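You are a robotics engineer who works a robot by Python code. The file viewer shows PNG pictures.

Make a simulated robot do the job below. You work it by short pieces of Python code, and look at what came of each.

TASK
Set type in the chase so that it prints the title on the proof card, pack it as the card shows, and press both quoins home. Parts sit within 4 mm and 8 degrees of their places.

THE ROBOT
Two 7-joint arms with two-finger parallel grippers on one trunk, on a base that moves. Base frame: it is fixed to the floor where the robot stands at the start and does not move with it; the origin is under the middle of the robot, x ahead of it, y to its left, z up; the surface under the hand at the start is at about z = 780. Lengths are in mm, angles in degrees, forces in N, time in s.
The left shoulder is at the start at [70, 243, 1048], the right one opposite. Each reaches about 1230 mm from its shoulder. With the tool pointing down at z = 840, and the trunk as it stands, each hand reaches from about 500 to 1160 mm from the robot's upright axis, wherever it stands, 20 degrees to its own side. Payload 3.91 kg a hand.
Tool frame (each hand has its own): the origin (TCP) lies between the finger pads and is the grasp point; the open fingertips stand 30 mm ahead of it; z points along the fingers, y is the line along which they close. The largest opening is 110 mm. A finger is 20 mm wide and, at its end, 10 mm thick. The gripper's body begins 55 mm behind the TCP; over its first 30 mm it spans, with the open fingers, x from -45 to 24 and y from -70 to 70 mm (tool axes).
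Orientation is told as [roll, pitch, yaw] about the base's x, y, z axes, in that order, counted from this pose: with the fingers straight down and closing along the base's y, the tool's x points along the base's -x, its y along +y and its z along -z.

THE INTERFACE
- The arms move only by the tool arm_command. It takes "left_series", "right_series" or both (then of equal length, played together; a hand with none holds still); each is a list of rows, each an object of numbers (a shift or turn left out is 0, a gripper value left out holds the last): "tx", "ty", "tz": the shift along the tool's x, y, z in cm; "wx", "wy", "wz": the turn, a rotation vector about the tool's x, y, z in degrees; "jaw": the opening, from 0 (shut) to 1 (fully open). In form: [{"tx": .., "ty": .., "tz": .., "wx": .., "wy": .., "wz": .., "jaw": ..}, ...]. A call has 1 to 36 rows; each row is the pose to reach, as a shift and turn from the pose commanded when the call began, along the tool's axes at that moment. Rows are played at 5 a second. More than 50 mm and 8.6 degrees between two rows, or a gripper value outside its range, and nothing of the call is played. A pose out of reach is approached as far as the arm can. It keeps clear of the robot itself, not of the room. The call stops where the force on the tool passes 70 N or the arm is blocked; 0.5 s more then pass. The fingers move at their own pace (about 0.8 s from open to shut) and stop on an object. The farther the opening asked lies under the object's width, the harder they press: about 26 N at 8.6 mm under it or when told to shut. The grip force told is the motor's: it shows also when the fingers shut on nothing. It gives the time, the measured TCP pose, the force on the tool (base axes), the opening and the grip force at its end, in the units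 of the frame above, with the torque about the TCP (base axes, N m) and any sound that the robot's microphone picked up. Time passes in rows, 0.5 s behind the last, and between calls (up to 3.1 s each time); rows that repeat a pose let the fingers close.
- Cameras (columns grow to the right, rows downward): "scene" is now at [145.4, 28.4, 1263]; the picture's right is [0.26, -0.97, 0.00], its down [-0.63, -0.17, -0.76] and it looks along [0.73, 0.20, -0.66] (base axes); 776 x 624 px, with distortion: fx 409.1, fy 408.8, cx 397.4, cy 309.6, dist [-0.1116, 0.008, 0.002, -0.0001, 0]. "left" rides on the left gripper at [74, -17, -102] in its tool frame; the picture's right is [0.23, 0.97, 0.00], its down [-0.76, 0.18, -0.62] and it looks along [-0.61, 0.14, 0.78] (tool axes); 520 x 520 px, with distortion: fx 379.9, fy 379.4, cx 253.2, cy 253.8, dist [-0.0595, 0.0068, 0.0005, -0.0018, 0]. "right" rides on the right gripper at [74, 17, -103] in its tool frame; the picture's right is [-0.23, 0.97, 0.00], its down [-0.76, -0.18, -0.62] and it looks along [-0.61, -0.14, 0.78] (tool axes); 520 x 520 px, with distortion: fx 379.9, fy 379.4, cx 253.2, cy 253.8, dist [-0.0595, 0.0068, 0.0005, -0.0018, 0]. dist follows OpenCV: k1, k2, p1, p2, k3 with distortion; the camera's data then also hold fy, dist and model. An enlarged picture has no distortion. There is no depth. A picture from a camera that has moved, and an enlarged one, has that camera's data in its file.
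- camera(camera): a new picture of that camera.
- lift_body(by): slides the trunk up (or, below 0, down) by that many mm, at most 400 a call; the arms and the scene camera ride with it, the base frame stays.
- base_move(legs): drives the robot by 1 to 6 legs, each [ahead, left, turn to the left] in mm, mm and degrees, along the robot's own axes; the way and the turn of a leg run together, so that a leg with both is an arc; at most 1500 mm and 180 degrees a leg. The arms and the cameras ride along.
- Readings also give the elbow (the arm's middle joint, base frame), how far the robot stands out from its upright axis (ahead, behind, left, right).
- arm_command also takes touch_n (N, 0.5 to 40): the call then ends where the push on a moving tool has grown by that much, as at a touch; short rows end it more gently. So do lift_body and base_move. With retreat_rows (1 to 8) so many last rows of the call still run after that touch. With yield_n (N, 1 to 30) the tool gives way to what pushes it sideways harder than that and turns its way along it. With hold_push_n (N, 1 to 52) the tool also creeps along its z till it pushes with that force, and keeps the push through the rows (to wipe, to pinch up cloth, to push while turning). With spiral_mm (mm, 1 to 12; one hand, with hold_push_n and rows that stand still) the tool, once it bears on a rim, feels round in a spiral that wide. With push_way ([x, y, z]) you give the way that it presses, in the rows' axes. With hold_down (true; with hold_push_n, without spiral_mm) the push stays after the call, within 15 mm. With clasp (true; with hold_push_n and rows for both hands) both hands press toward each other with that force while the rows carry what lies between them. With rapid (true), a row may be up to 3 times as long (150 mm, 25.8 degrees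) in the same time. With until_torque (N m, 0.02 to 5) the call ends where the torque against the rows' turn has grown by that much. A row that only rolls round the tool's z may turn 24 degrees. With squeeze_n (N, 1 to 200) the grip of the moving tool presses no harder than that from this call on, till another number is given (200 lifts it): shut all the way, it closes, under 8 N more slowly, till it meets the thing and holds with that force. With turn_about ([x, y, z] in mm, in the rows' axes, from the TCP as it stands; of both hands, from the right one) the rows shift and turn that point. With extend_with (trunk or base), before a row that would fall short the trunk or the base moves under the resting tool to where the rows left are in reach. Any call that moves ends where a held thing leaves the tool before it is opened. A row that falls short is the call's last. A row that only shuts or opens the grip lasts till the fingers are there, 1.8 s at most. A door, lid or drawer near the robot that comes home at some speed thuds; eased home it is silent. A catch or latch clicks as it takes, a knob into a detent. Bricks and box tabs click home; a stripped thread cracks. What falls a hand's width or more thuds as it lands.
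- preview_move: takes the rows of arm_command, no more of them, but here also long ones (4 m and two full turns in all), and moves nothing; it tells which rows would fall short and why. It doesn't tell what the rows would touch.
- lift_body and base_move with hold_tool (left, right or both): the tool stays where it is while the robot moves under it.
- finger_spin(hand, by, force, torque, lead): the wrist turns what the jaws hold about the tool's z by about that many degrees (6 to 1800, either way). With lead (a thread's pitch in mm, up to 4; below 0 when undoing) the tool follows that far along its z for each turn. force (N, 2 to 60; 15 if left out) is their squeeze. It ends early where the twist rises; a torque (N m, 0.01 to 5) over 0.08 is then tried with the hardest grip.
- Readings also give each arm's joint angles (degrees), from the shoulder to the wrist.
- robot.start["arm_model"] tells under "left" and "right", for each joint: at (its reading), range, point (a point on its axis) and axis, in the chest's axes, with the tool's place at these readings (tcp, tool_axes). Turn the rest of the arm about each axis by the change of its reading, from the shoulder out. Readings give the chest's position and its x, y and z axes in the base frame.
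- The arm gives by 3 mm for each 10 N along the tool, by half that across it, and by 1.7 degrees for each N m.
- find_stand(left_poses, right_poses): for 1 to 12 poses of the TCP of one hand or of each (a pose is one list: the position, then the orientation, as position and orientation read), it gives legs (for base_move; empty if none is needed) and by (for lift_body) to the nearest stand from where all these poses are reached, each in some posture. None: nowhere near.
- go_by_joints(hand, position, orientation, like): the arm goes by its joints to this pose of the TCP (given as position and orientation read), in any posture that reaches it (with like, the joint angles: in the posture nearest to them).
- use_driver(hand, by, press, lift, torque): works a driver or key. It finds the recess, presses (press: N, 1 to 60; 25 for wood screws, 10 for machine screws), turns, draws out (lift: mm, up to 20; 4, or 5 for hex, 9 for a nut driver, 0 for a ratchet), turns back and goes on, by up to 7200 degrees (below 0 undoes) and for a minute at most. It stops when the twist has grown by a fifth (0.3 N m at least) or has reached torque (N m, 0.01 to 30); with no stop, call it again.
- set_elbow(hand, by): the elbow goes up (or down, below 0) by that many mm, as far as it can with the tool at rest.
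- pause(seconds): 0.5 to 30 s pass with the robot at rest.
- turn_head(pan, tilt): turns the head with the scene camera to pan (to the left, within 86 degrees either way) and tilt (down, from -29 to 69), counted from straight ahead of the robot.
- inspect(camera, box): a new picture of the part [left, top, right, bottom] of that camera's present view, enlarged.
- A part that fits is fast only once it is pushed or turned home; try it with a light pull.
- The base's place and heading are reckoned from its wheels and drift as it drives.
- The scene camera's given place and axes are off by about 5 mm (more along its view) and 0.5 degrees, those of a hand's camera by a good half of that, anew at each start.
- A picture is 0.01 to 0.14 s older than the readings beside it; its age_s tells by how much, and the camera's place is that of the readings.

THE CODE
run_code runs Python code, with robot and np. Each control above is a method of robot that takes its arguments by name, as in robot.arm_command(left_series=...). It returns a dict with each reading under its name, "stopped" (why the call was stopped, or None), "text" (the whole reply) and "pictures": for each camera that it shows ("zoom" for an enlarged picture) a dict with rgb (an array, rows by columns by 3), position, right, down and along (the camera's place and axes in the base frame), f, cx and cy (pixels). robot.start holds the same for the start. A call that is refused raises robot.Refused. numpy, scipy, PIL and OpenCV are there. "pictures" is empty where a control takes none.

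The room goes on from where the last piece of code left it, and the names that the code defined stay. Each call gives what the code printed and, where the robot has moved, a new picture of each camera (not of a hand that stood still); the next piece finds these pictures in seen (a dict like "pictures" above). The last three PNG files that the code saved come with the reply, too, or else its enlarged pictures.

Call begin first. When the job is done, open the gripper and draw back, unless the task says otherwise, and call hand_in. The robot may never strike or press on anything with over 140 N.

Request:
begin()

```text
The code runs in /workdir/runs/start0.
t: 0.0
left_position: [603.0, 650.8, 1074.8]
left_orientation: [0.1, 0.1, 0.0]
left_force: [-0.1, 0.4, 0.0]
left_moment: [-0.01, -0.02, 0.0]
left_grip_width: 109.9
left_finger_force: 0.2
left_joint angles: [80.0, 83.7, -53.8, 104.4, 95.4, -115.4, 21.5]
left_elbow: [160.9, 777.9, 1054.8]
right_position: [739.3, 88.5, 1015.7]
right_orientation: [-0.1, 0.0, 0.0]
right_force: [0.2, 0.4, 0.7]
right_moment: [-0.04, 0.03, 0.02]
right_grip_width: 110.0
right_finger_force: 0.0
right_joint angles: [90.0, 17.8, -72.1, 95.6, -88.6, 107.6, -102.0]
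right_elbow: [594.7, -374.6, 1059.3]
trunk travel left (down, up): [-493.0, 447.0]
robot x, y, heading: [1.1, 0.4, 0.2]
stands out: [793.0, 270.0, 861.0, 453.0]
chest position: [9.5, 4.5, 1047.3]
chest axes: [[1.0, 0.0, -0.0086], [0.0, 1.0, -0.0045], [0.0086, 0.0045, 1.0]]
head pan, tilt: [15.1, 40.4]
at 0 s; pictures: scene, right, left
```

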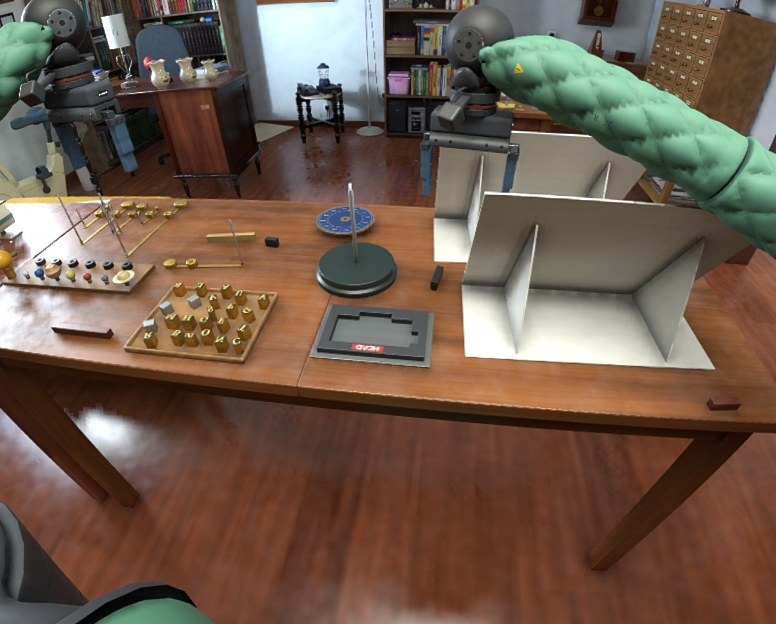

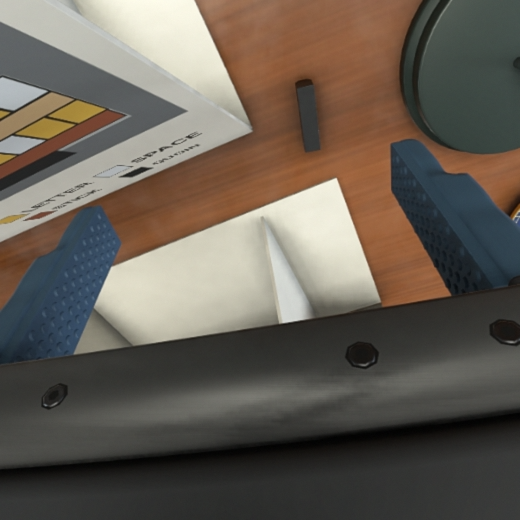

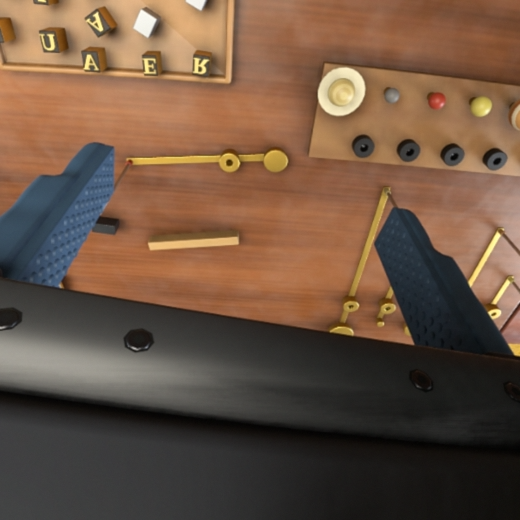

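```python
import numpy as np, cv2
from PIL import Image
print(robot.start.keys())
for k,v in robot.start['pictures'].items():
    print(k,{a:b for a,b in v.items() if a!='rgb'})
print(robot.start['arm_model'])
r=robot.inspect(camera='scene',box=[290,280,460,390])
r=robot.inspect(camera='scene',box=[110,260,300,380])
r=robot.inspect(camera='scene',box=[420,110,776,420])
```

```text
dict_keys(['stopped', 'text', 't', 'left_position', 'left_orientation', 'left_force', 'left_moment', 'left_grip_width', 'left_finger_force', 'left_joint angles', 'left_elbow', 'right_position', 'right_orientation', 'right_force', 'right_moment', 'right_grip_width', 'right_finger_force', 'right_joint angles', 'right_elbow', 'trunk travel left (down, up)', 'robot x, y, heading', 'stands out', 'chest position', 'chest axes', 'head pan, tilt', 'pictures', 'arm_model'])
scene {'position': array([ 145.4,   28.4, 1263. ]), 'right': array([ 0.2607, -0.9654,  0.0021]), 'down': array([-0.6324, -0.1724, -0.7552]), 'along': array([ 0.7295,  0.1956, -0.6554]), 'f': 409.1, 'cx': 397.4, 'cy': 309.6, 'fy': 408.8, 'dist': array([-1.116e-01,  8.000e-03,  2.000e-03, -1.000e-04,  0.000e+00]), 'model': 'radial', 'age_s': 0.021}
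right {'position': array([ 667.6,  106.3, 1119.1]), 'right': array([ 2.276e-01,  9.737e-01, -6.000e-04]), 'down': array([ 0.7613, -0.1776,  0.6236]), 'along': array([ 0.6072, -0.1425, -0.7817]), 'f': 379.9, 'cx': 253.2, 'cy': 253.8, 'fy': 379.4, 'dist': array([-0.0595,  0.0068,  0.0005, -0.0018,  0.    ]), 'model': 'radial', 'age_s': 0.018}
left {'position': array([ 528.7,  634.3, 1177. ]), 'right': array([-2.276e-01,  9.738e-01,  6.000e-04]), 'down': array([0.7616, 0.1775, 0.6233]), 'along': array([ 0.6068,  0.1423, -0.782 ]), 'f': 379.9, 'cx': 253.2, 'cy': 253.8, 'fy': 379.4, 'dist': array([-0.0595,  0.0068,  0.0005, -0.0018,  0.    ]), 'model': 'radial', 'age_s': 0.029}
{'left': {'at': [80.05, 83.68, -53.8, 104.4, 95.44, -115.4, 21.54], 'range': [[-66.0, 170.0], [-23.0, 147.0], [-147.0, 147.0], [2.0, 144.0], [-164.0, 164.0], [-115.0, 115.0], [-172.0, 172.0]], 'point': [[60.9, 151.2, 2.0], [60.9, 237.8, 2.3], [78.5, 399.1, 0.1], [152.6, 772.0, 11.7], [297.8, 753.4, 85.6], [580.7, 639.6, 234.8], [581.6, 640.1, 179.8]], 'axis': [[0.0, -1.0, -0.0045], [0.1644, -0.0044, 0.9864], [-0.1085, -0.994, 0.0136], [0.4463, -0.061, -0.8928], [-0.8334, 0.3351, -0.4395], [-0.3668, -0.9302, -0.0137], [-0.0161, -0.0084, 0.9998]], 'slides': [False, False, False, False, False, False, False], 'tcp': [583.7, 641.2, 44.8], 'tool_axes': [[-0.9999, -0.0002, -0.0161], [-0.0004, 1.0, 0.0084], [0.0161, 0.0084, -0.9998]]}, 'right': {'at': [90.04, 17.77, -72.06, 95.59, -88.57, 107.58, -102.0], 'range': [[-66.0, 170.0], [-23.0, 147.0], [-147.0, 147.0], [2.0, 144.0], [-164.0, 164.0], [-115.0, 115.0], [-172.0, 172.0]], 'point': [[61.0, -160.6, 0.6], [61.0, -247.2, 0.2], [215.5, -296.7, 1.4], [586.6, -378.6, 15.9], [653.7, -238.1, 67.2], [719.3, 77.7, 173.3], [720.2, 78.1, 118.3]], 'axis': [[0.0, -1.0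, -0.0045], [0.0093, 0.0045, -0.9999], [0.9523, -0.3051, 0.0075], [-0.1028, -0.2975, 0.9492], [0.1933, 0.9301, 0.3125], [-0.978, 0.2081, -0.0145], [0.0165, 0.0078, -0.9998]], 'slides': [False, False, False, False, False, False, False], 'tcp': [722.5, 79.1, -16.7], 'tool_axes': [[-0.9999, 0.0002, -0.0165], [0.0, 1.0, 0.0078], [0.0165, 0.0078, -0.9998]]}}
at 0 s; pictures: 002_zoom.png, 003_zoom.png, 004_zoom.png
```

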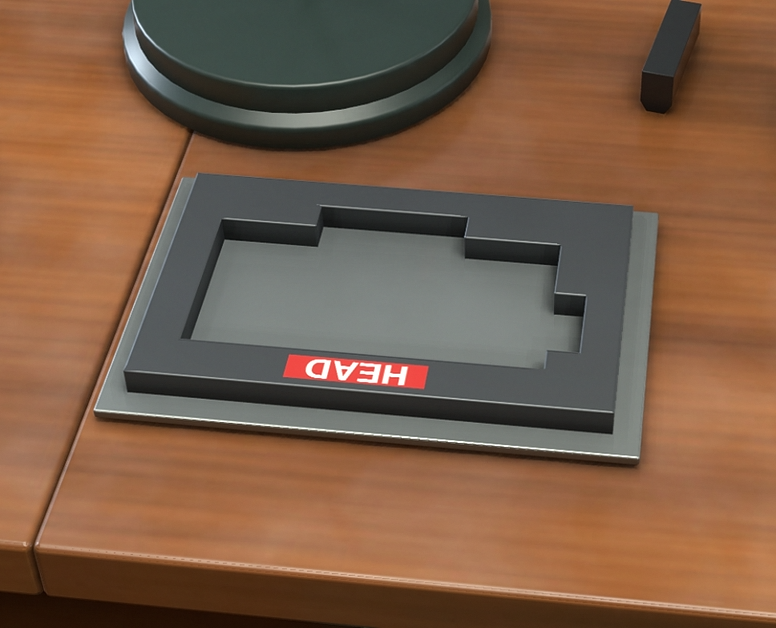

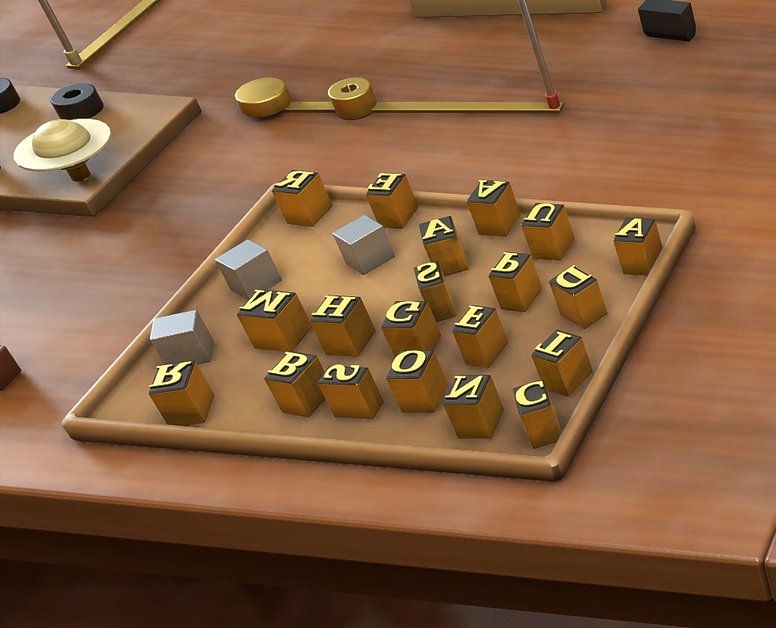

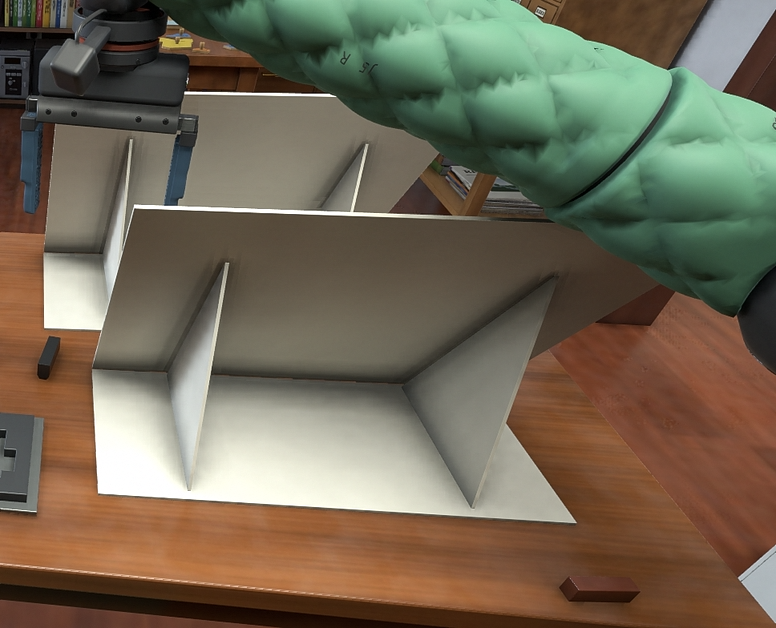

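```python
from scipy.spatial.transform import Rotation as Rot
def ray(p,u,v):
    K=np.array([[p['f'],0,p['cx']],[0,p.get('fy',p['f']),p['cy']],[0,0,1]])
    d=p.get('dist',None)
    if d is None: d=np.zeros(5)
    x=cv2.undistortPointsIter(np.array([[[u,v]]],float),K,np.array(d,float),None,None,(3,50,1e-9))[0,0]
    r=x[0]*np.array(p['right'])+x[1]*np.array(p['down'])+np.array(p['along'])
    return r/np.linalg.norm(r)
def onz(p,u,v,z=780):
    r=ray(p,u,v); o=np.array(p['position']); return o+r*(z-o[2])/r[2]
def proj(p,X):
    X=np.atleast_2d(np.array(X,float))-np.array(p['position'])
    c=np.stack([X@p['right'],X@p['down'],X@p['along']],1)
    K=np.array([[p['f'],0,p['cx']],[0,p.get('fy',p['f']),p['cy']],[0,0,1]])
    d=p.get('dist',None)
    if d is None: d=np.zeros(5)
    return cv2.projectPoints(c,np.zeros(3),np.zeros(3),K,np.array(d,float))[0][:,0]
def tri(obs):
    A=np.zeros((3,3));b=np.zeros(3)
    for p,u,v in obs:
        r=ray(p,u,v);M=np.eye(3)-np.outer(r,r);A+=M;b+=M@np.array(p['position'])
    X=np.linalg.solve(A,b)
    return X,[np.round(proj(p,X)[0]-[u,v],1) for p,u,v in obs]
S0=robot.start['pictures']['scene'];R0=robot.start['pictures']['right'];L0=robot.start['pictures']['left']
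np.set_printoptions(precision=1,suppress=True)
for n,(u,v) in dict(chaseNL=(311,356),chaseNR=(430,366),chaseFR=(434,312),chaseFL=(330,305),trayNL=(124,350),trayNR=(245,362),trayFR=(279,293),trayFL=(176,283),c1NL=(464,356),c1NR=(714,368),c1FL=(462,285),c2NL=(434,261),quoin1=(437,280),quoin2=(272,243),stickL=(83,333),stickR=(723,405),wood=(231,238),stand=(356,272),edge1=(0,357),edge2=(300,391),edge3=(770,425),far1=(10,200),far2=(420,207),blue=(346,220)).items():
    print(n,onz(S0,u,v))
print(tri([(S0,462,285),(R0,252,130)]))
print(tri([(S0,434,261),(R0,337,179)]))
r=robot.turn_head(pan=-25,tilt=35); print(r['text'])
r=robot.camera(camera='scene'); Image.fromarray(r['pictures']['scene']['rgb']).save('a.png'); S1=r['pictures']['scene']
r=robot.turn_head(pan=55,tilt=35)
r=robot.camera(camera='scene'); Image.fromarray(r['pictures']['scene']['rgb']).save('b.png'); S2=r['pictures']['scene']
```

```text
chaseNL [537.3 276.4 780. ]
chaseNR [566.9  88.6 780. ]
chaseFR [693.9 107.6 780. ]
chaseFL [663.  294.9 780. ]
trayNL [460.8 593.5 780. ]
trayNR [496.5 373.5 780. ]
trayFR [670.5 403.1 780. ]
trayFL [645.3 626.  780. ]
c1NL [601.7  40.2 780. ]
c1NR [ 679.8 -373.3  780. ]
c1FL [786.6  70.4 780. ]
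c2NL [853.4 139.1 780. ]
quoin1 [789.5 120.5 780. ]
quoin2 [830.4 505.3 780. ]
stickL [472.1 705.7 780. ]
stickR [ 600.5 -365.1  780. ]
wood [827.  611.7 780. ]
stand [773.  283.5 780. ]
edge1 [373.8 825.1 780. ]
edge2 [468.2 263.5 780. ]
edge3 [ 577.  -434.9  780. ]
far1 [ 880.  1516.5  780. ]
far2 [1086.6  221.5  780. ]
blue [971.9 380.2 780. ]
(array([792.6,  73.4, 774.8]), [array([-1.3,  0. ]), array([-2.6,  1.3])])
(array([860.4, 144. , 775.1]), [array([-1.8, -0.3]), array([-3.7,  1.1])])
t: 1.5
left_position: [602.9, 650.6, 1074.7]
left_orientation: [0.0, 0.1, 0.0]
left_force: [1.1, -0.4, 0.8]
left_moment: [0.01, -0.02, -0.01]
left_grip_width: 109.9
left_finger_force: 0.1
left_joint angles: [80.0, 83.7, -53.8, 104.4, 95.5, -115.4, 21.6]
left_elbow: [160.9, 777.9, 1054.8]
right_position: [739.2, 88.7, 1015.8]
right_orientation: [-0.1, 0.1, 0.0]
right_force: [0.5, 0.5, -0.2]
right_moment: [0.03, -0.03, 0.01]
right_grip_width: 110.0
right_finger_force: 0.0
right_joint angles: [90.1, 17.7, -72.1, 95.6, -88.5, 107.6, -102.0]
right_elbow: [596.1, -370.6, 1059.0]
trunk travel left (down, up): [-493.0, 447.0]
robot x, y, heading: [1.1, 0.4, 0.2]
stands out: [793.0, 270.0, 861.0, 453.0]
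chest position: [9.5, 4.5, 1047.3]
chest axes: [[1.0, 0.0, -0.0086], [0.0, 1.0, -0.0045], [0.0086, 0.0045, 1.0]]
head pan, tilt: [-25.0, 34.9]
at 3 s; pictures: scene, a.png, b.png
```

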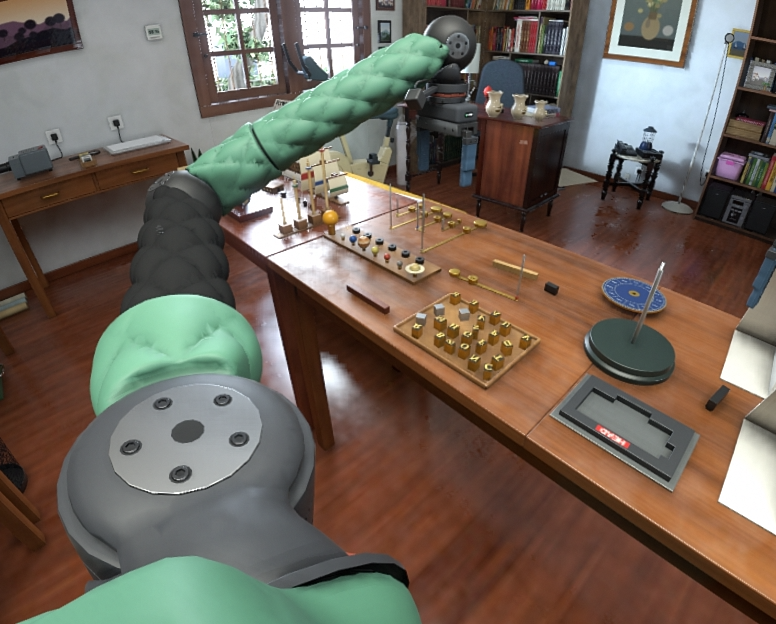

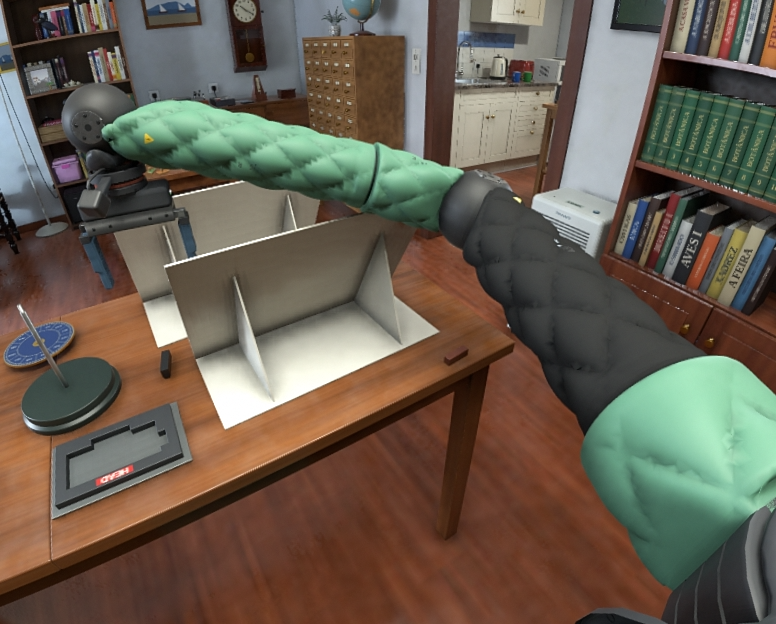

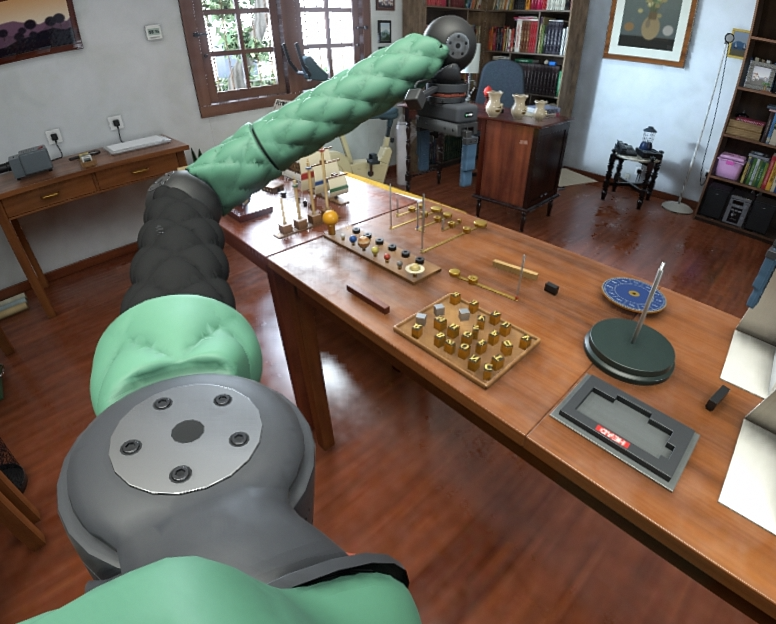

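```python
print(tri([(S0,485,193),(S1,165,266)]))
print(tri([(S0,439,132),(S1,112,233)]))
print(tri([(S0,351,184),(S1,20,306),(S2,662,263)]))
print(tri([(S0,464,356),(S1,226,428)]))
print(tri([(S0,714,368),(S1,439,331)]))
r=robot.turn_head(pan=5,tilt=35)
r=robot.inspect(camera='right',box=[0,0,270,270])
def pose(hand,r):
    return np.array(r[hand+'_position'],float),np.array(r[hand+'_orientation'],float)
R00=np.diag([-1.,1,-1])
def Rof(o): return Rot.from_euler('xyz',o,degrees=True).as_matrix()@R00
def oof(R): return Rot.from_matrix(R@R00.T).as_euler('xyz',degrees=True)
print(Rof([0,0,30]))
print(robot.find_stand(right_poses=[[900,-130,1120,0,0,180]]))
print(robot.find_stand(right_poses=[[1150,-100,1120,0,0,180]]))
```

```text
(array([ 671.3,   47.6, 1025.7]), [array([-0. ,  0.6]), array([-0.3, -0.6])])
(array([ 751. ,  120.5, 1065.1]), [array([4.9, 8.7]), array([-9.1, -7.1])])
(array([819.4, 301.2, 947.1]), [array([-1. , -0.2]), array([-0.4, -2. ]), array([-0.1,  2.1])])
(array([650.1,  41.4, 727.5]), [array([-0. ,  0.5]), array([-0.2, -0.5])])
(array([ 696.8, -387.6,  761.7]), [array([0. , 1.2]), array([-0.5, -1. ])])
[[-0.9 -0.5  0. ]
 [-0.5  0.9  0. ]
 [ 0.   0.  -1. ]]
{'stopped': None, 'text': 'legs: [[75.0, 0.0, 0.0]]\nby: 0.0', 'legs': [[75.0, 0.0, 0.0]], 'by': 0.0, 'pictures': {}}
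{'stopped': None, 'text': 'legs: [[300.0, 0.0, 0.0]]\nby: 0.0', 'legs': [[300.0, 0.0, 0.0]], 'by': 0.0, 'pictures': {}}
at 5 s; pictures: scene, 011_zoom.png
```

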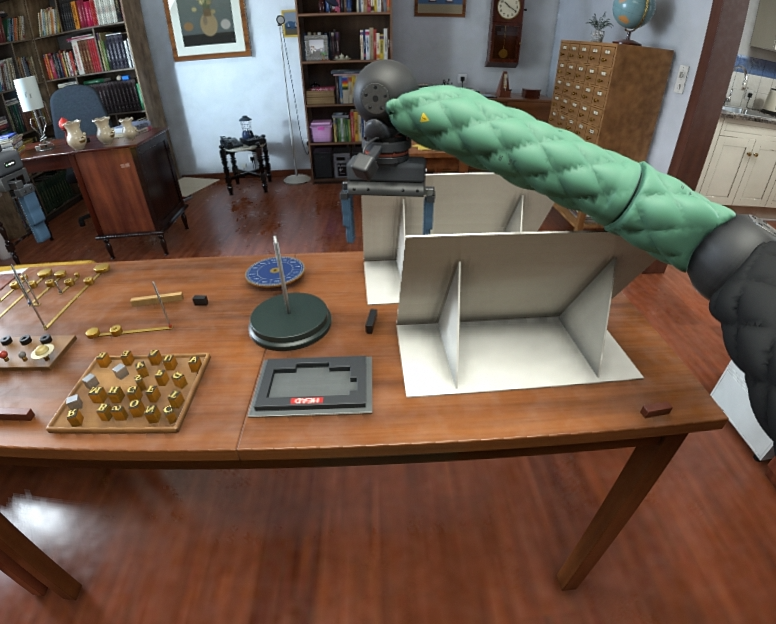

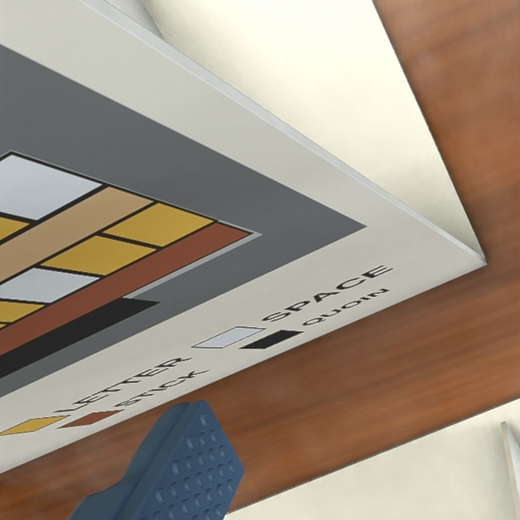

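```python
ST={}
def upd(r):
    for k,v in r.items():
        if k not in('pictures','text'): ST[k]=v
    return r
def cur(hand): return np.array(ST[hand+'_position'],float),Rof(ST[hand+'_orientation'])
def show(hand):
    print(hand,'p',ST[hand+'_position'],'o',ST[hand+'_orientation'],'F',ST[hand+'_force'],'w',ST[hand+'_grip_width'],'ff',ST[hand+'_finger_force'],'j',ST[hand+'_joint angles'],'elb',ST[hand+'_elbow'],'stop',ST.get('stopped'))
def mkrows(p0,R0_,p1,R1,step=30,astep=7,jaw=None,nmin=1):
    d=R0_.T@(np.array(p1)-p0); w=Rot.from_matrix(R0_.T@R1).as_rotvec(degrees=True)
    n=int(max(nmin,np.ceil(np.linalg.norm(d)/step),np.ceil(np.linalg.norm(w)/astep)))
    rows=[]
    for i in range(1,n+1):
        s=i/n
        row=dict(tx=d[0]*s/10,ty=d[1]*s/10,tz=d[2]*s/10,wx=w[0]*s,wy=w[1]*s,wz=w[2]*s)
        row={k:float(v) for k,v in row.items()}
        if jaw is not None: row['jaw']=float(jaw)
        rows.append(row)
    return rows
def prev(hand,p,o):
    p0,R_=cur(hand); rows=mkrows(p0,R_,p,Rof(o),step=60,astep=12)
    r=robot.preview_move(**{hand+'_series':rows}); print(r['text'])
r=upd(robot.lift_body(by=200)); print(r['text'])
prev('right',[880,-110,1160],[0,0,100])
prev('right',[880,-110,1160],[0,0,179])
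prev('right',[880,-110,1160],[0,0,-179])
```

```text
t: 7.9
left_position: [604.3, 650.9, 1274.2]
left_orientation: [0.0, 0.2, 0.0]
left_force: [-0.6, 0.3, 0.5]
left_moment: [-0.06, -0.02, -0.02]
left_grip_width: 109.9
left_finger_force: 0.0
left_joint angles: [80.0, 83.8, -53.6, 104.5, 95.6, -115.5, 21.6]
left_elbow: [159.1, 776.1, 1253.4]
right_position: [740.3, 88.1, 1214.9]
right_orientation: [-0.1, 0.1, 0.0]
right_force: [-0.1, -0.7, -0.4]
right_moment: [0.02, -0.02, -0.01]
right_grip_width: 110.0
right_finger_force: 0.0
right_joint angles: [90.0, 17.8, -72.0, 95.8, -88.5, 107.7, -101.9]
right_elbow: [598.2, -374.8, 1259.9]
trunk travel left (down, up): [-693.0, 247.0]
robot x, y, heading: [1.1, 0.4, 0.2]
stands out: [794.0, 270.0, 862.0, 453.0]
chest position: [10.8, 5.8, 1246.8]
chest axes: [[1.0, 0.0, -0.0087], [0.0, 1.0, -0.0045], [0.0087, 0.0045, 1.0]]
head pan, tilt: [5.1, 34.9]
right hand would fall short: row 6, 7, 8, 9 (row 6: joint 7 at its end (1 is at the shoulder); short by 25.0 mm and 11.0 degrees; another posture of the arm reaches the last pose; with extend_with the robot looks for a place from which the rows are in reach)
right hand would fall short: row 6, 7, 8, 9, 10, 11, 12, 13, 14, 15 (row 6: joint 7 at its end (1 is at the shoulder); short by 14.0 mm and 10.0 degrees; another posture of the arm reaches the last pose; with extend_with the robot looks for a place from which the rows are in reach)
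every row is in reach
at 8 s; pictures: scene, right, left
```

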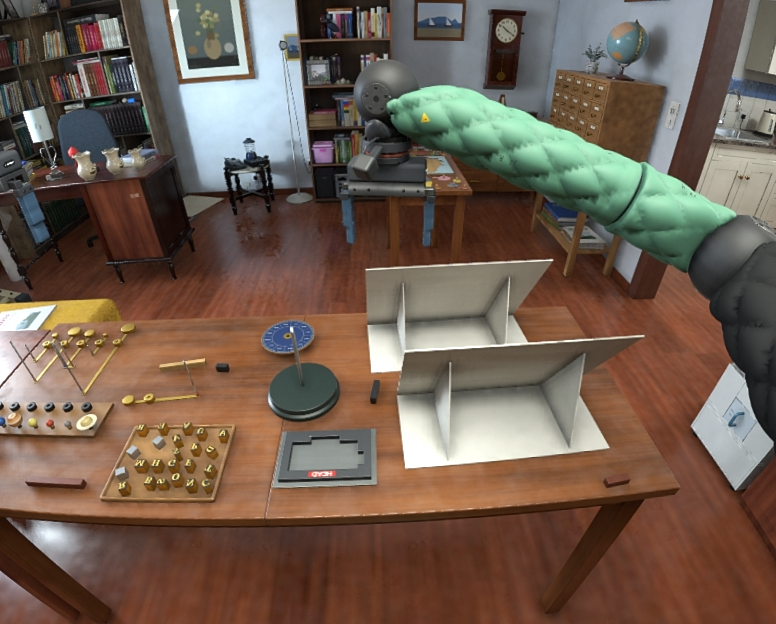

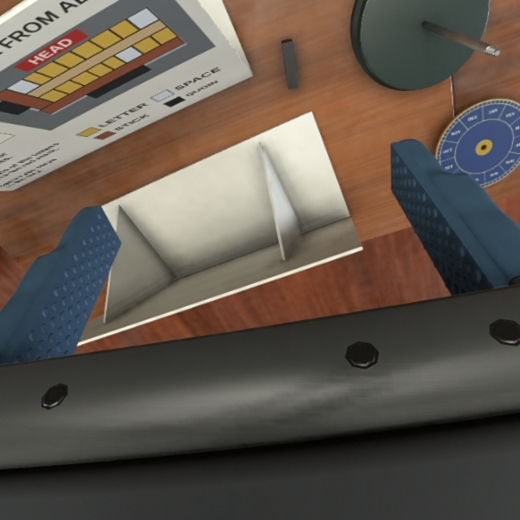

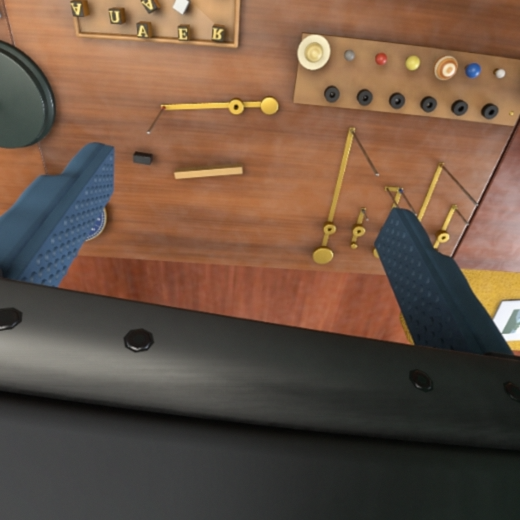

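```python
def mv(hand,p,o,step=30,astep=7,jaw=None,hold=0,quiet=False,**kw):
    p0,R_=cur(hand); R1=o if np.shape(o)==(3,3) else Rof(o)
    rows=mkrows(p0,R_,p,R1,step,astep,jaw)
    rows+= [dict(rows[-1])]*hold
    if len(rows)>36: raise Exception('too long')
    r=upd(robot.arm_command(**{hand+'_series':rows},**kw))
    if not quiet: show(hand)
    if r['stopped'] or 'short' in r['text']: print('!!',r['text'].split('\n')[0:2], [l for l in r['text'].split('\n') if 'short' in l or 'sound' in l or 'stop' in l])
    return r
r=mv('right',[880,-110,1180],[0,0,-175]); print(r['text'])
```

```text
right p [879.0, -111.9, 1182.4] o [0.1, 0.3, -174.7] F [0.1, -0.4, 0.3] w 110.0 ff 0.1 j [100.1, 31.5, -90.9, 85.0, -82.4, 94.6, 48.6] elb [542.6, -491.1, 1329.8] stop None
t: 14.1
left_position: [604.3, 650.5, 1274.4]
left_orientation: [0.0, 0.1, 0.0]
left_force: [0.1, -0.5, -1.4]
left_moment: [0.0, 0.0, 0.01]
left_grip_width: 109.9
left_finger_force: 0.0
left_joint angles: [79.4, 83.9, -53.1, 104.5, 95.6, -115.4, 21.5]
left_elbow: [157.4, 774.6, 1252.1]
right_position: [879.0, -111.9, 1182.4]
right_orientation: [0.1, 0.3, -174.7]
right_force: [0.1, -0.4, 0.3]
right_moment: [0.0, 0.02, -0.01]
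right_grip_width: 110.0
right_finger_force: 0.1
right_joint angles: [100.1, 31.5, -90.9, 85.0, -82.4, 94.6, 48.6]
right_elbow: [542.6, -491.1, 1329.8]
right joints allow a turn about the tool's z of: [120.0, -220.0]
trunk travel left (down, up): [-693.0, 247.0]
robot x, y, heading: [1.1, 0.4, 0.2]
stands out: [980.0, 270.0, 860.0, 573.0]
chest position: [11.5, 2.8, 1245.9]
chest axes: [[1.0, -0.0001, -0.0089], [0.0, 1.0, -0.0032], [0.0089, 0.0032, 1.0]]
head pan, tilt: [5.1, 34.9]
at 14 s; pictures: scene, right
```

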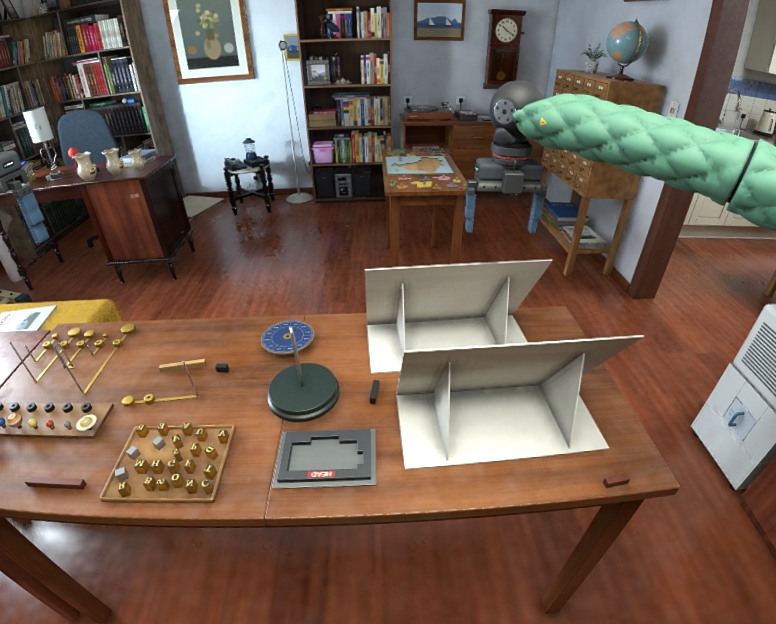

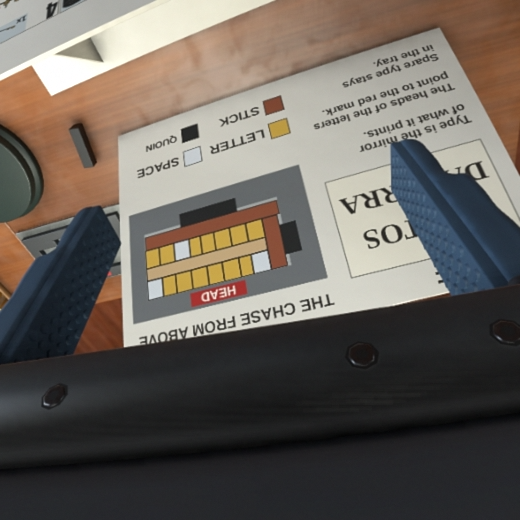

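```python
def zoom(cam,box,name=None,rot=0,scale=1):
    r=robot.inspect(camera=cam,box=[int(b) for b in box]); p=r['pictures']['zoom']
    if name:
        im=Image.fromarray(p['rgb'])
        if rot: im=im.rotate(rot,expand=True)
        if scale!=1: im=im.resize((int(im.width*scale),int(im.height*scale)),Image.LANCZOS)
        im.save(name)
    return p
C1=zoom('right',[110,130,340,360],'a.png',180,1.6)
r=mv('right',[880,-230,1180],[0,0,-160])
C2=zoom('right',[90,20,420,350],'b.png',180,1.6)
```

```text
right p [881.0, -227.3, 1179.2] o [-0.2, -0.2, -160.6] F [-0.2, 0.6, 0.6] w 110.0 ff 0.1 j [99.8, 40.4, -90.8, 86.3, -82.8, 95.6, 26.8] elb [500.3, -565.6, 1321.3] stop None
at 15 s; pictures: scene, right, a.png, b.png
```

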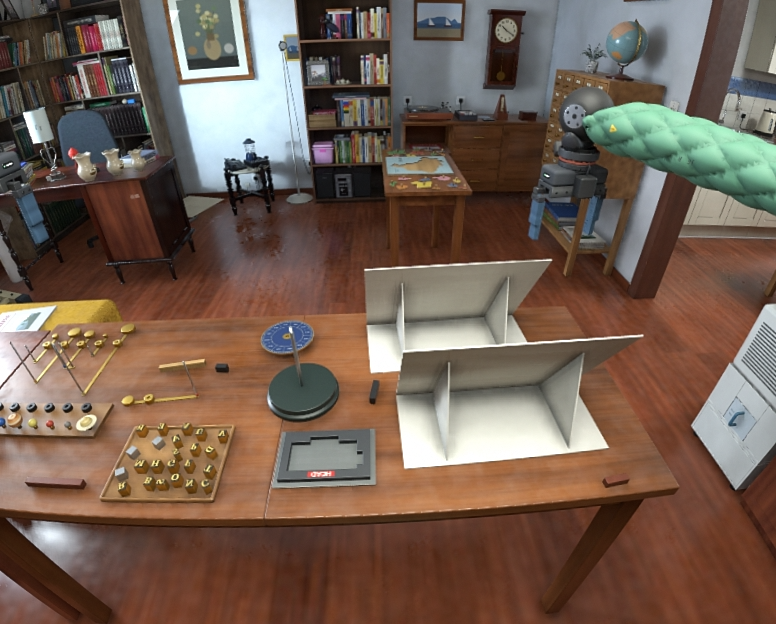

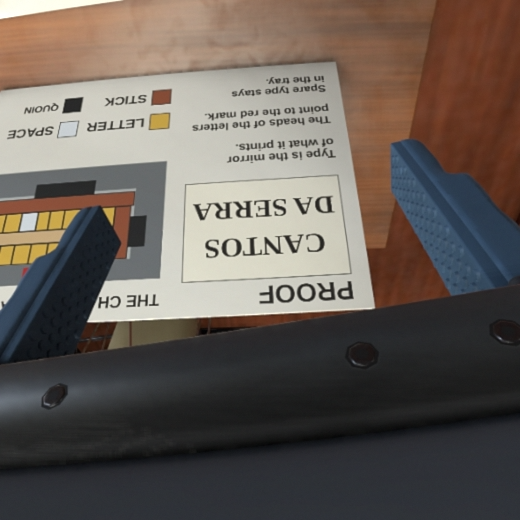

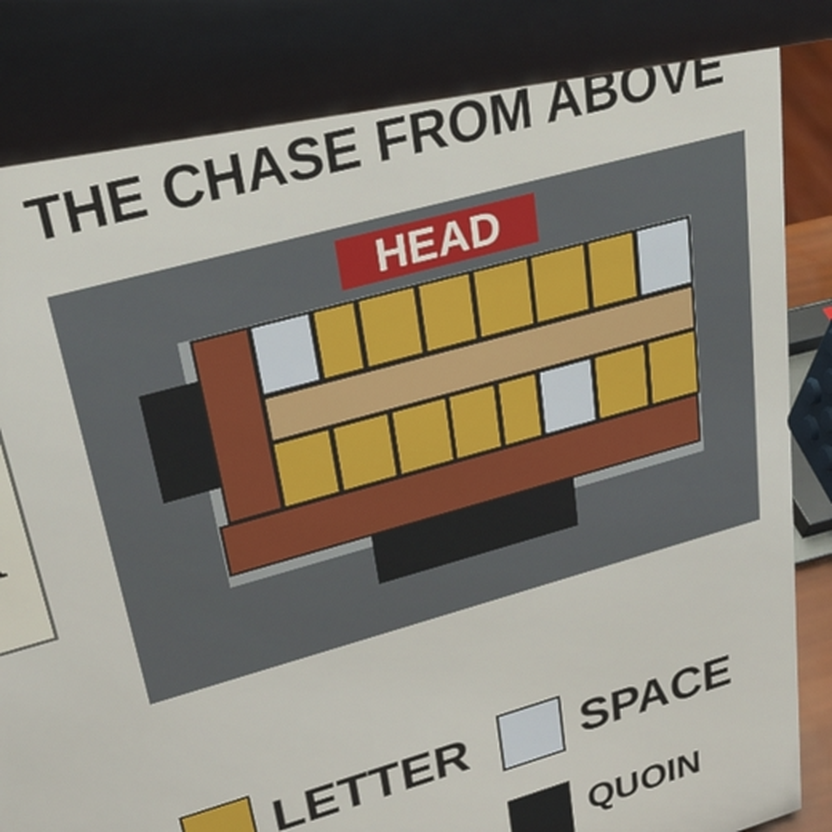

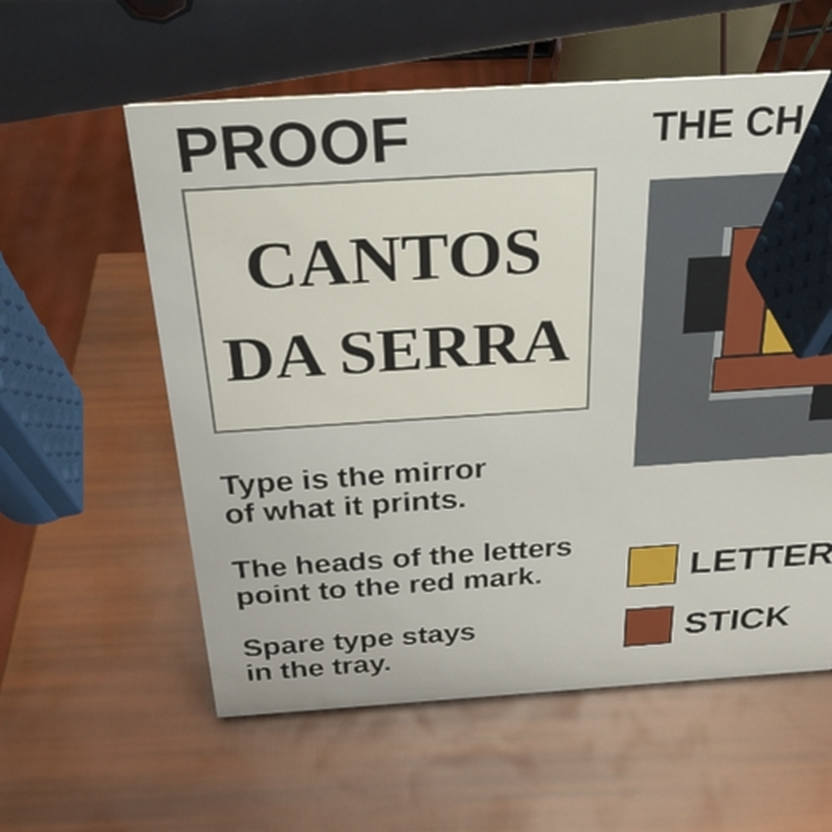

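```python
r=mv('left',[590,500,1020],[0,0,10])
def cam(c):
    return robot.camera(camera=c)['pictures'][c]
T1=cam('left')
print(proj(T1,[[460.8,593.5,780],[496.5,373.5,780],[670,403,780],[645,626,780]]))
```

```text
left p [587.4, 499.5, 1023.7] o [0.1, 0.0, 9.7] F [-0.2, -1.1, 0.1] w 109.9 ff 0.1 j [63.3, 83.5, -65.1, 122.3, 86.2, -90.0, 48.0] elb [160.8, 775.8, 1219.3] stop None
[[ 435.8  -39.2]
 [ 131.3 -137.4]
 [ 120.5  116.2]
 [ 346.4  179. ]]
at 18 s; pictures: scene, left
```

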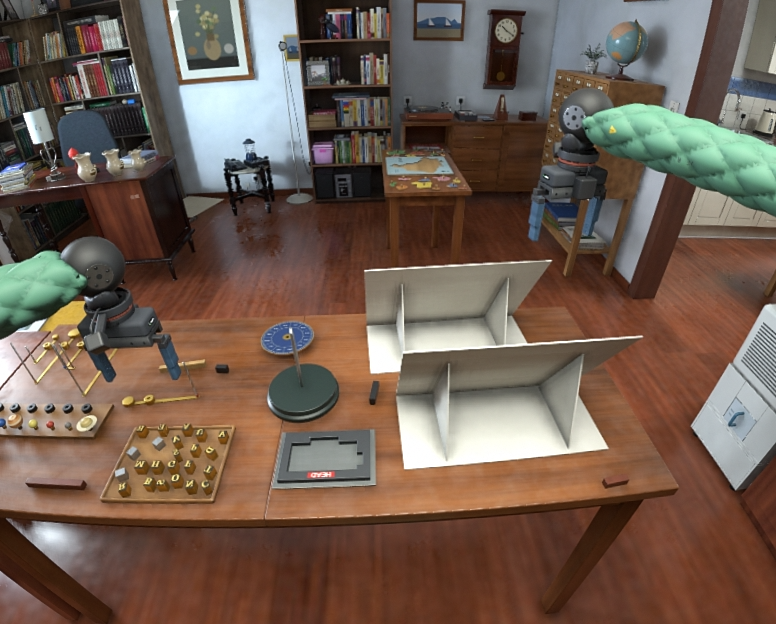

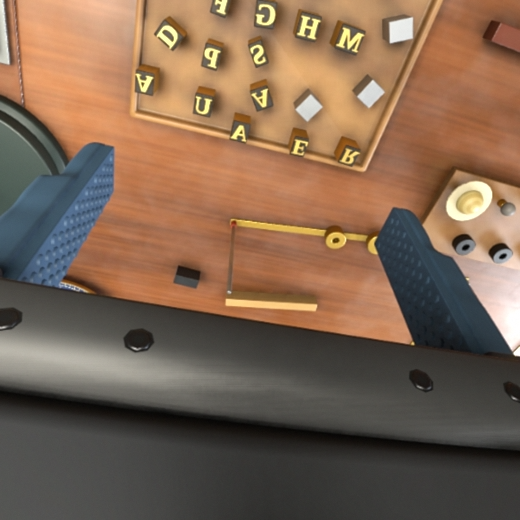

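```python
def camtool(pic,hand):
    p,R_=cur(hand)
    return R_.T@(pic['position']-p), R_.T@np.stack([pic['right'],pic['down'],pic['along']],1)
CT={'left':camtool(T1,'left'),'right':camtool(cam('right'),'right')}
print(CT)
def lookpose(hand,X,dist,o,px=(245,165)):
    R_=Rof(o); t,Rc=CT[hand]
    d=np.array([(px[0]-253.2)/380,(px[1]-253.8)/380,1]);d/=np.linalg.norm(d)
    return np.array(X)-R_@(Rc@d)*dist-R_@t
p=lookpose('left',[568,500,800],290,[0,18,0]);print(p)
prev('left',p,[0,18,0])
r=mv('left',p,[0,18,0])
T2=cam('left')
def ortho(p,z,c,size,res=4,ang=0):
    # top view, up = direction ang (deg from +x), left = +y
    W,H=int(size[0]*res),int(size[1]*res)
    a=np.radians(ang);ex=np.array([np.cos(a),np.sin(a),0]);ey=np.array([-np.sin(a),np.cos(a),0])
    uu,vv=np.meshgrid(np.arange(W),np.arange(H))
    X=np.array([c[0],c[1],z])+(-(vv-H/2)/res)[...,None]*ex+(-(uu-W/2)/res)[...,None]*ey
    Y=X-np.array(p['position']);x=Y@p['right']/(Y@p['along']);y=Y@p['down']/(Y@p['along'])
    d=p.get('dist',None)
    if d is not None:
        r2=x*x+y*y;k=1+d[0]*r2+d[1]*r2*r2
        x,y=x*k+2*d[2]*x*y+d[3]*(r2+2*x*x),y*k+d[2]*(r2+2*y*y)+2*d[3]*x*y
    return cv2.remap(p['rgb'],(x*p['f']+p['cx']).astype('f'),(y*p.get('fy',p['f'])+p['cy']).astype('f'),cv2.INTER_CUBIC)
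Image.fromarray(ortho(T2,800,[568,500],[260,220],4,9)).save('a.png')
```

```text
{'left': (array([  73.6,  -18.3, -101.7]), array([[ 0.2, -0.8, -0.6],
       [ 1. ,  0.2,  0.1],
       [-0. , -0.6,  0.8]])), 'right': (array([  72.4,   18.1, -102.9]), array([[-0.2, -0.8, -0.6],
       [ 1. , -0.2, -0.1],
       [ 0. , -0.6,  0.8]]))}
[571.4 495.6 967.5]
every row is in reach
left p [571.1, 494.7, 966.1] o [-0.3, 18.0, 0.4] F [-0.2, 0.5, 0.1] w 109.9 ff 0.0 j [60.5, 78.4, -67.9, 116.5, 92.8, -100.1, 38.2] elb [199.4, 766.4, 1189.4] stop None
at 19 s; pictures: scene, left, a.png
```

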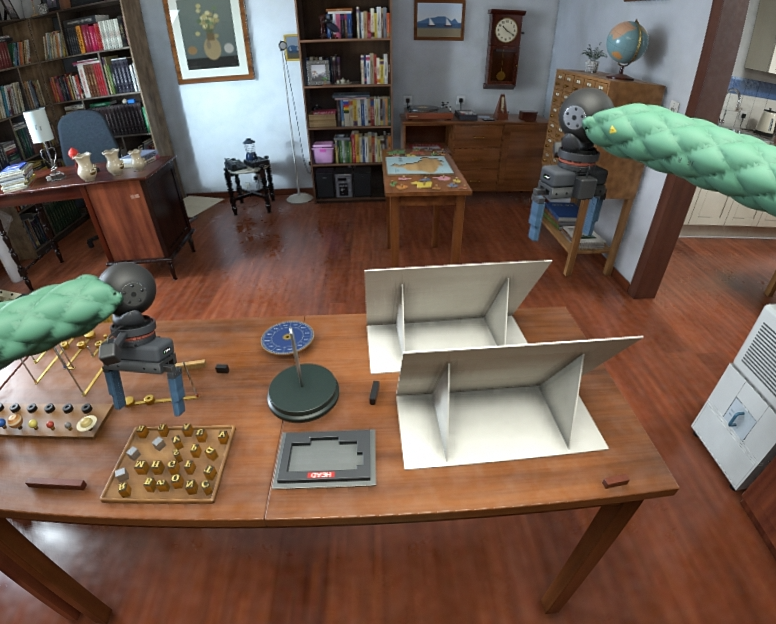

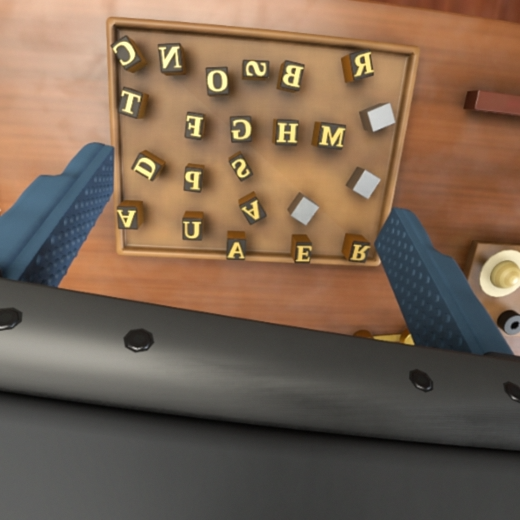

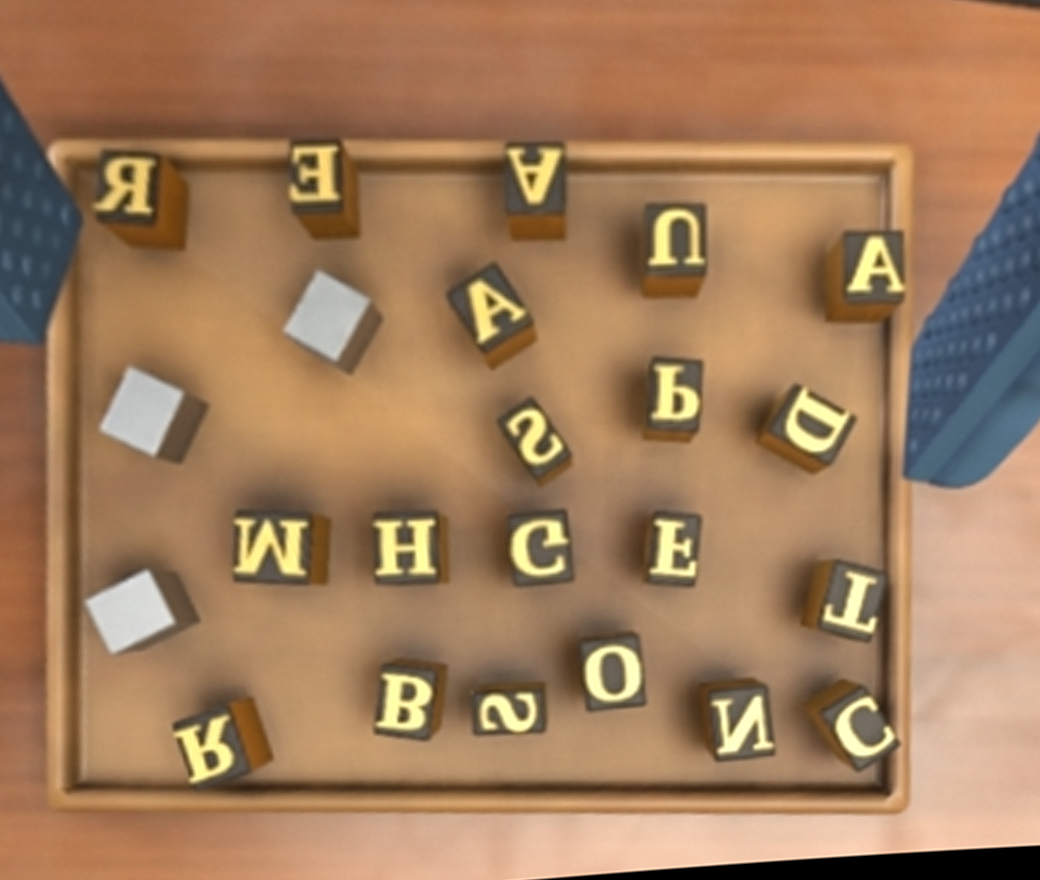

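```python
CT={'left':(np.array([74,-17,-102.]),CT['left'][1]),'right':(np.array([74,17,-103.]),CT['right'][1])}
def mosaic(cam_,boxes,z,c,size,res,ang):
    out=None;ps=[]
    for b in boxes:
        p=zoom(cam_,b);ps.append(p)
    return ps
def orthom(ps,z,c,size,res,ang):
    acc=0;wsum=1e-6
    for p in ps:
        im=ortho(p,z,c,size,res,ang).astype('f')
        h,w=p['rgb'].shape[:2]
        yy,xx=np.mgrid[0:h,0:w];m=np.clip(np.minimum(np.minimum(xx,w-1-xx),np.minimum(yy,h-1-yy))-2,0,100).astype('f')
        q=dict(p);q['rgb']=m
        wt=np.clip(ortho(q,z,c,size,res,ang),0,None)[...,None]**2
        acc=acc+im*wt;wsum=wsum+wt
    return np.clip(acc/wsum,0,255).astype('uint8')
TZ=[zoom('left',[x,y,x+130,y+130]) for y in (25,140) for x in (100,190,280)]
print({k:v for k,v in TZ[0].items() if k!='rgb'})
Image.fromarray(orthom(TZ,800,[568,500],[220,180],7,9)).save('a.png')
```

```text
{'position': array([ 531.9,  478.7, 1086.3]), 'right': array([-0.2,  1. ,  0.1]), 'down': array([0.9, 0.2, 0.4]), 'along': array([ 0.3,  0.1, -0.9]), 'f': 1442.1, 'cx': 603.1, 'cy': 897.0, 'age_s': 0.042}
at 19 s; pictures: a.png
```

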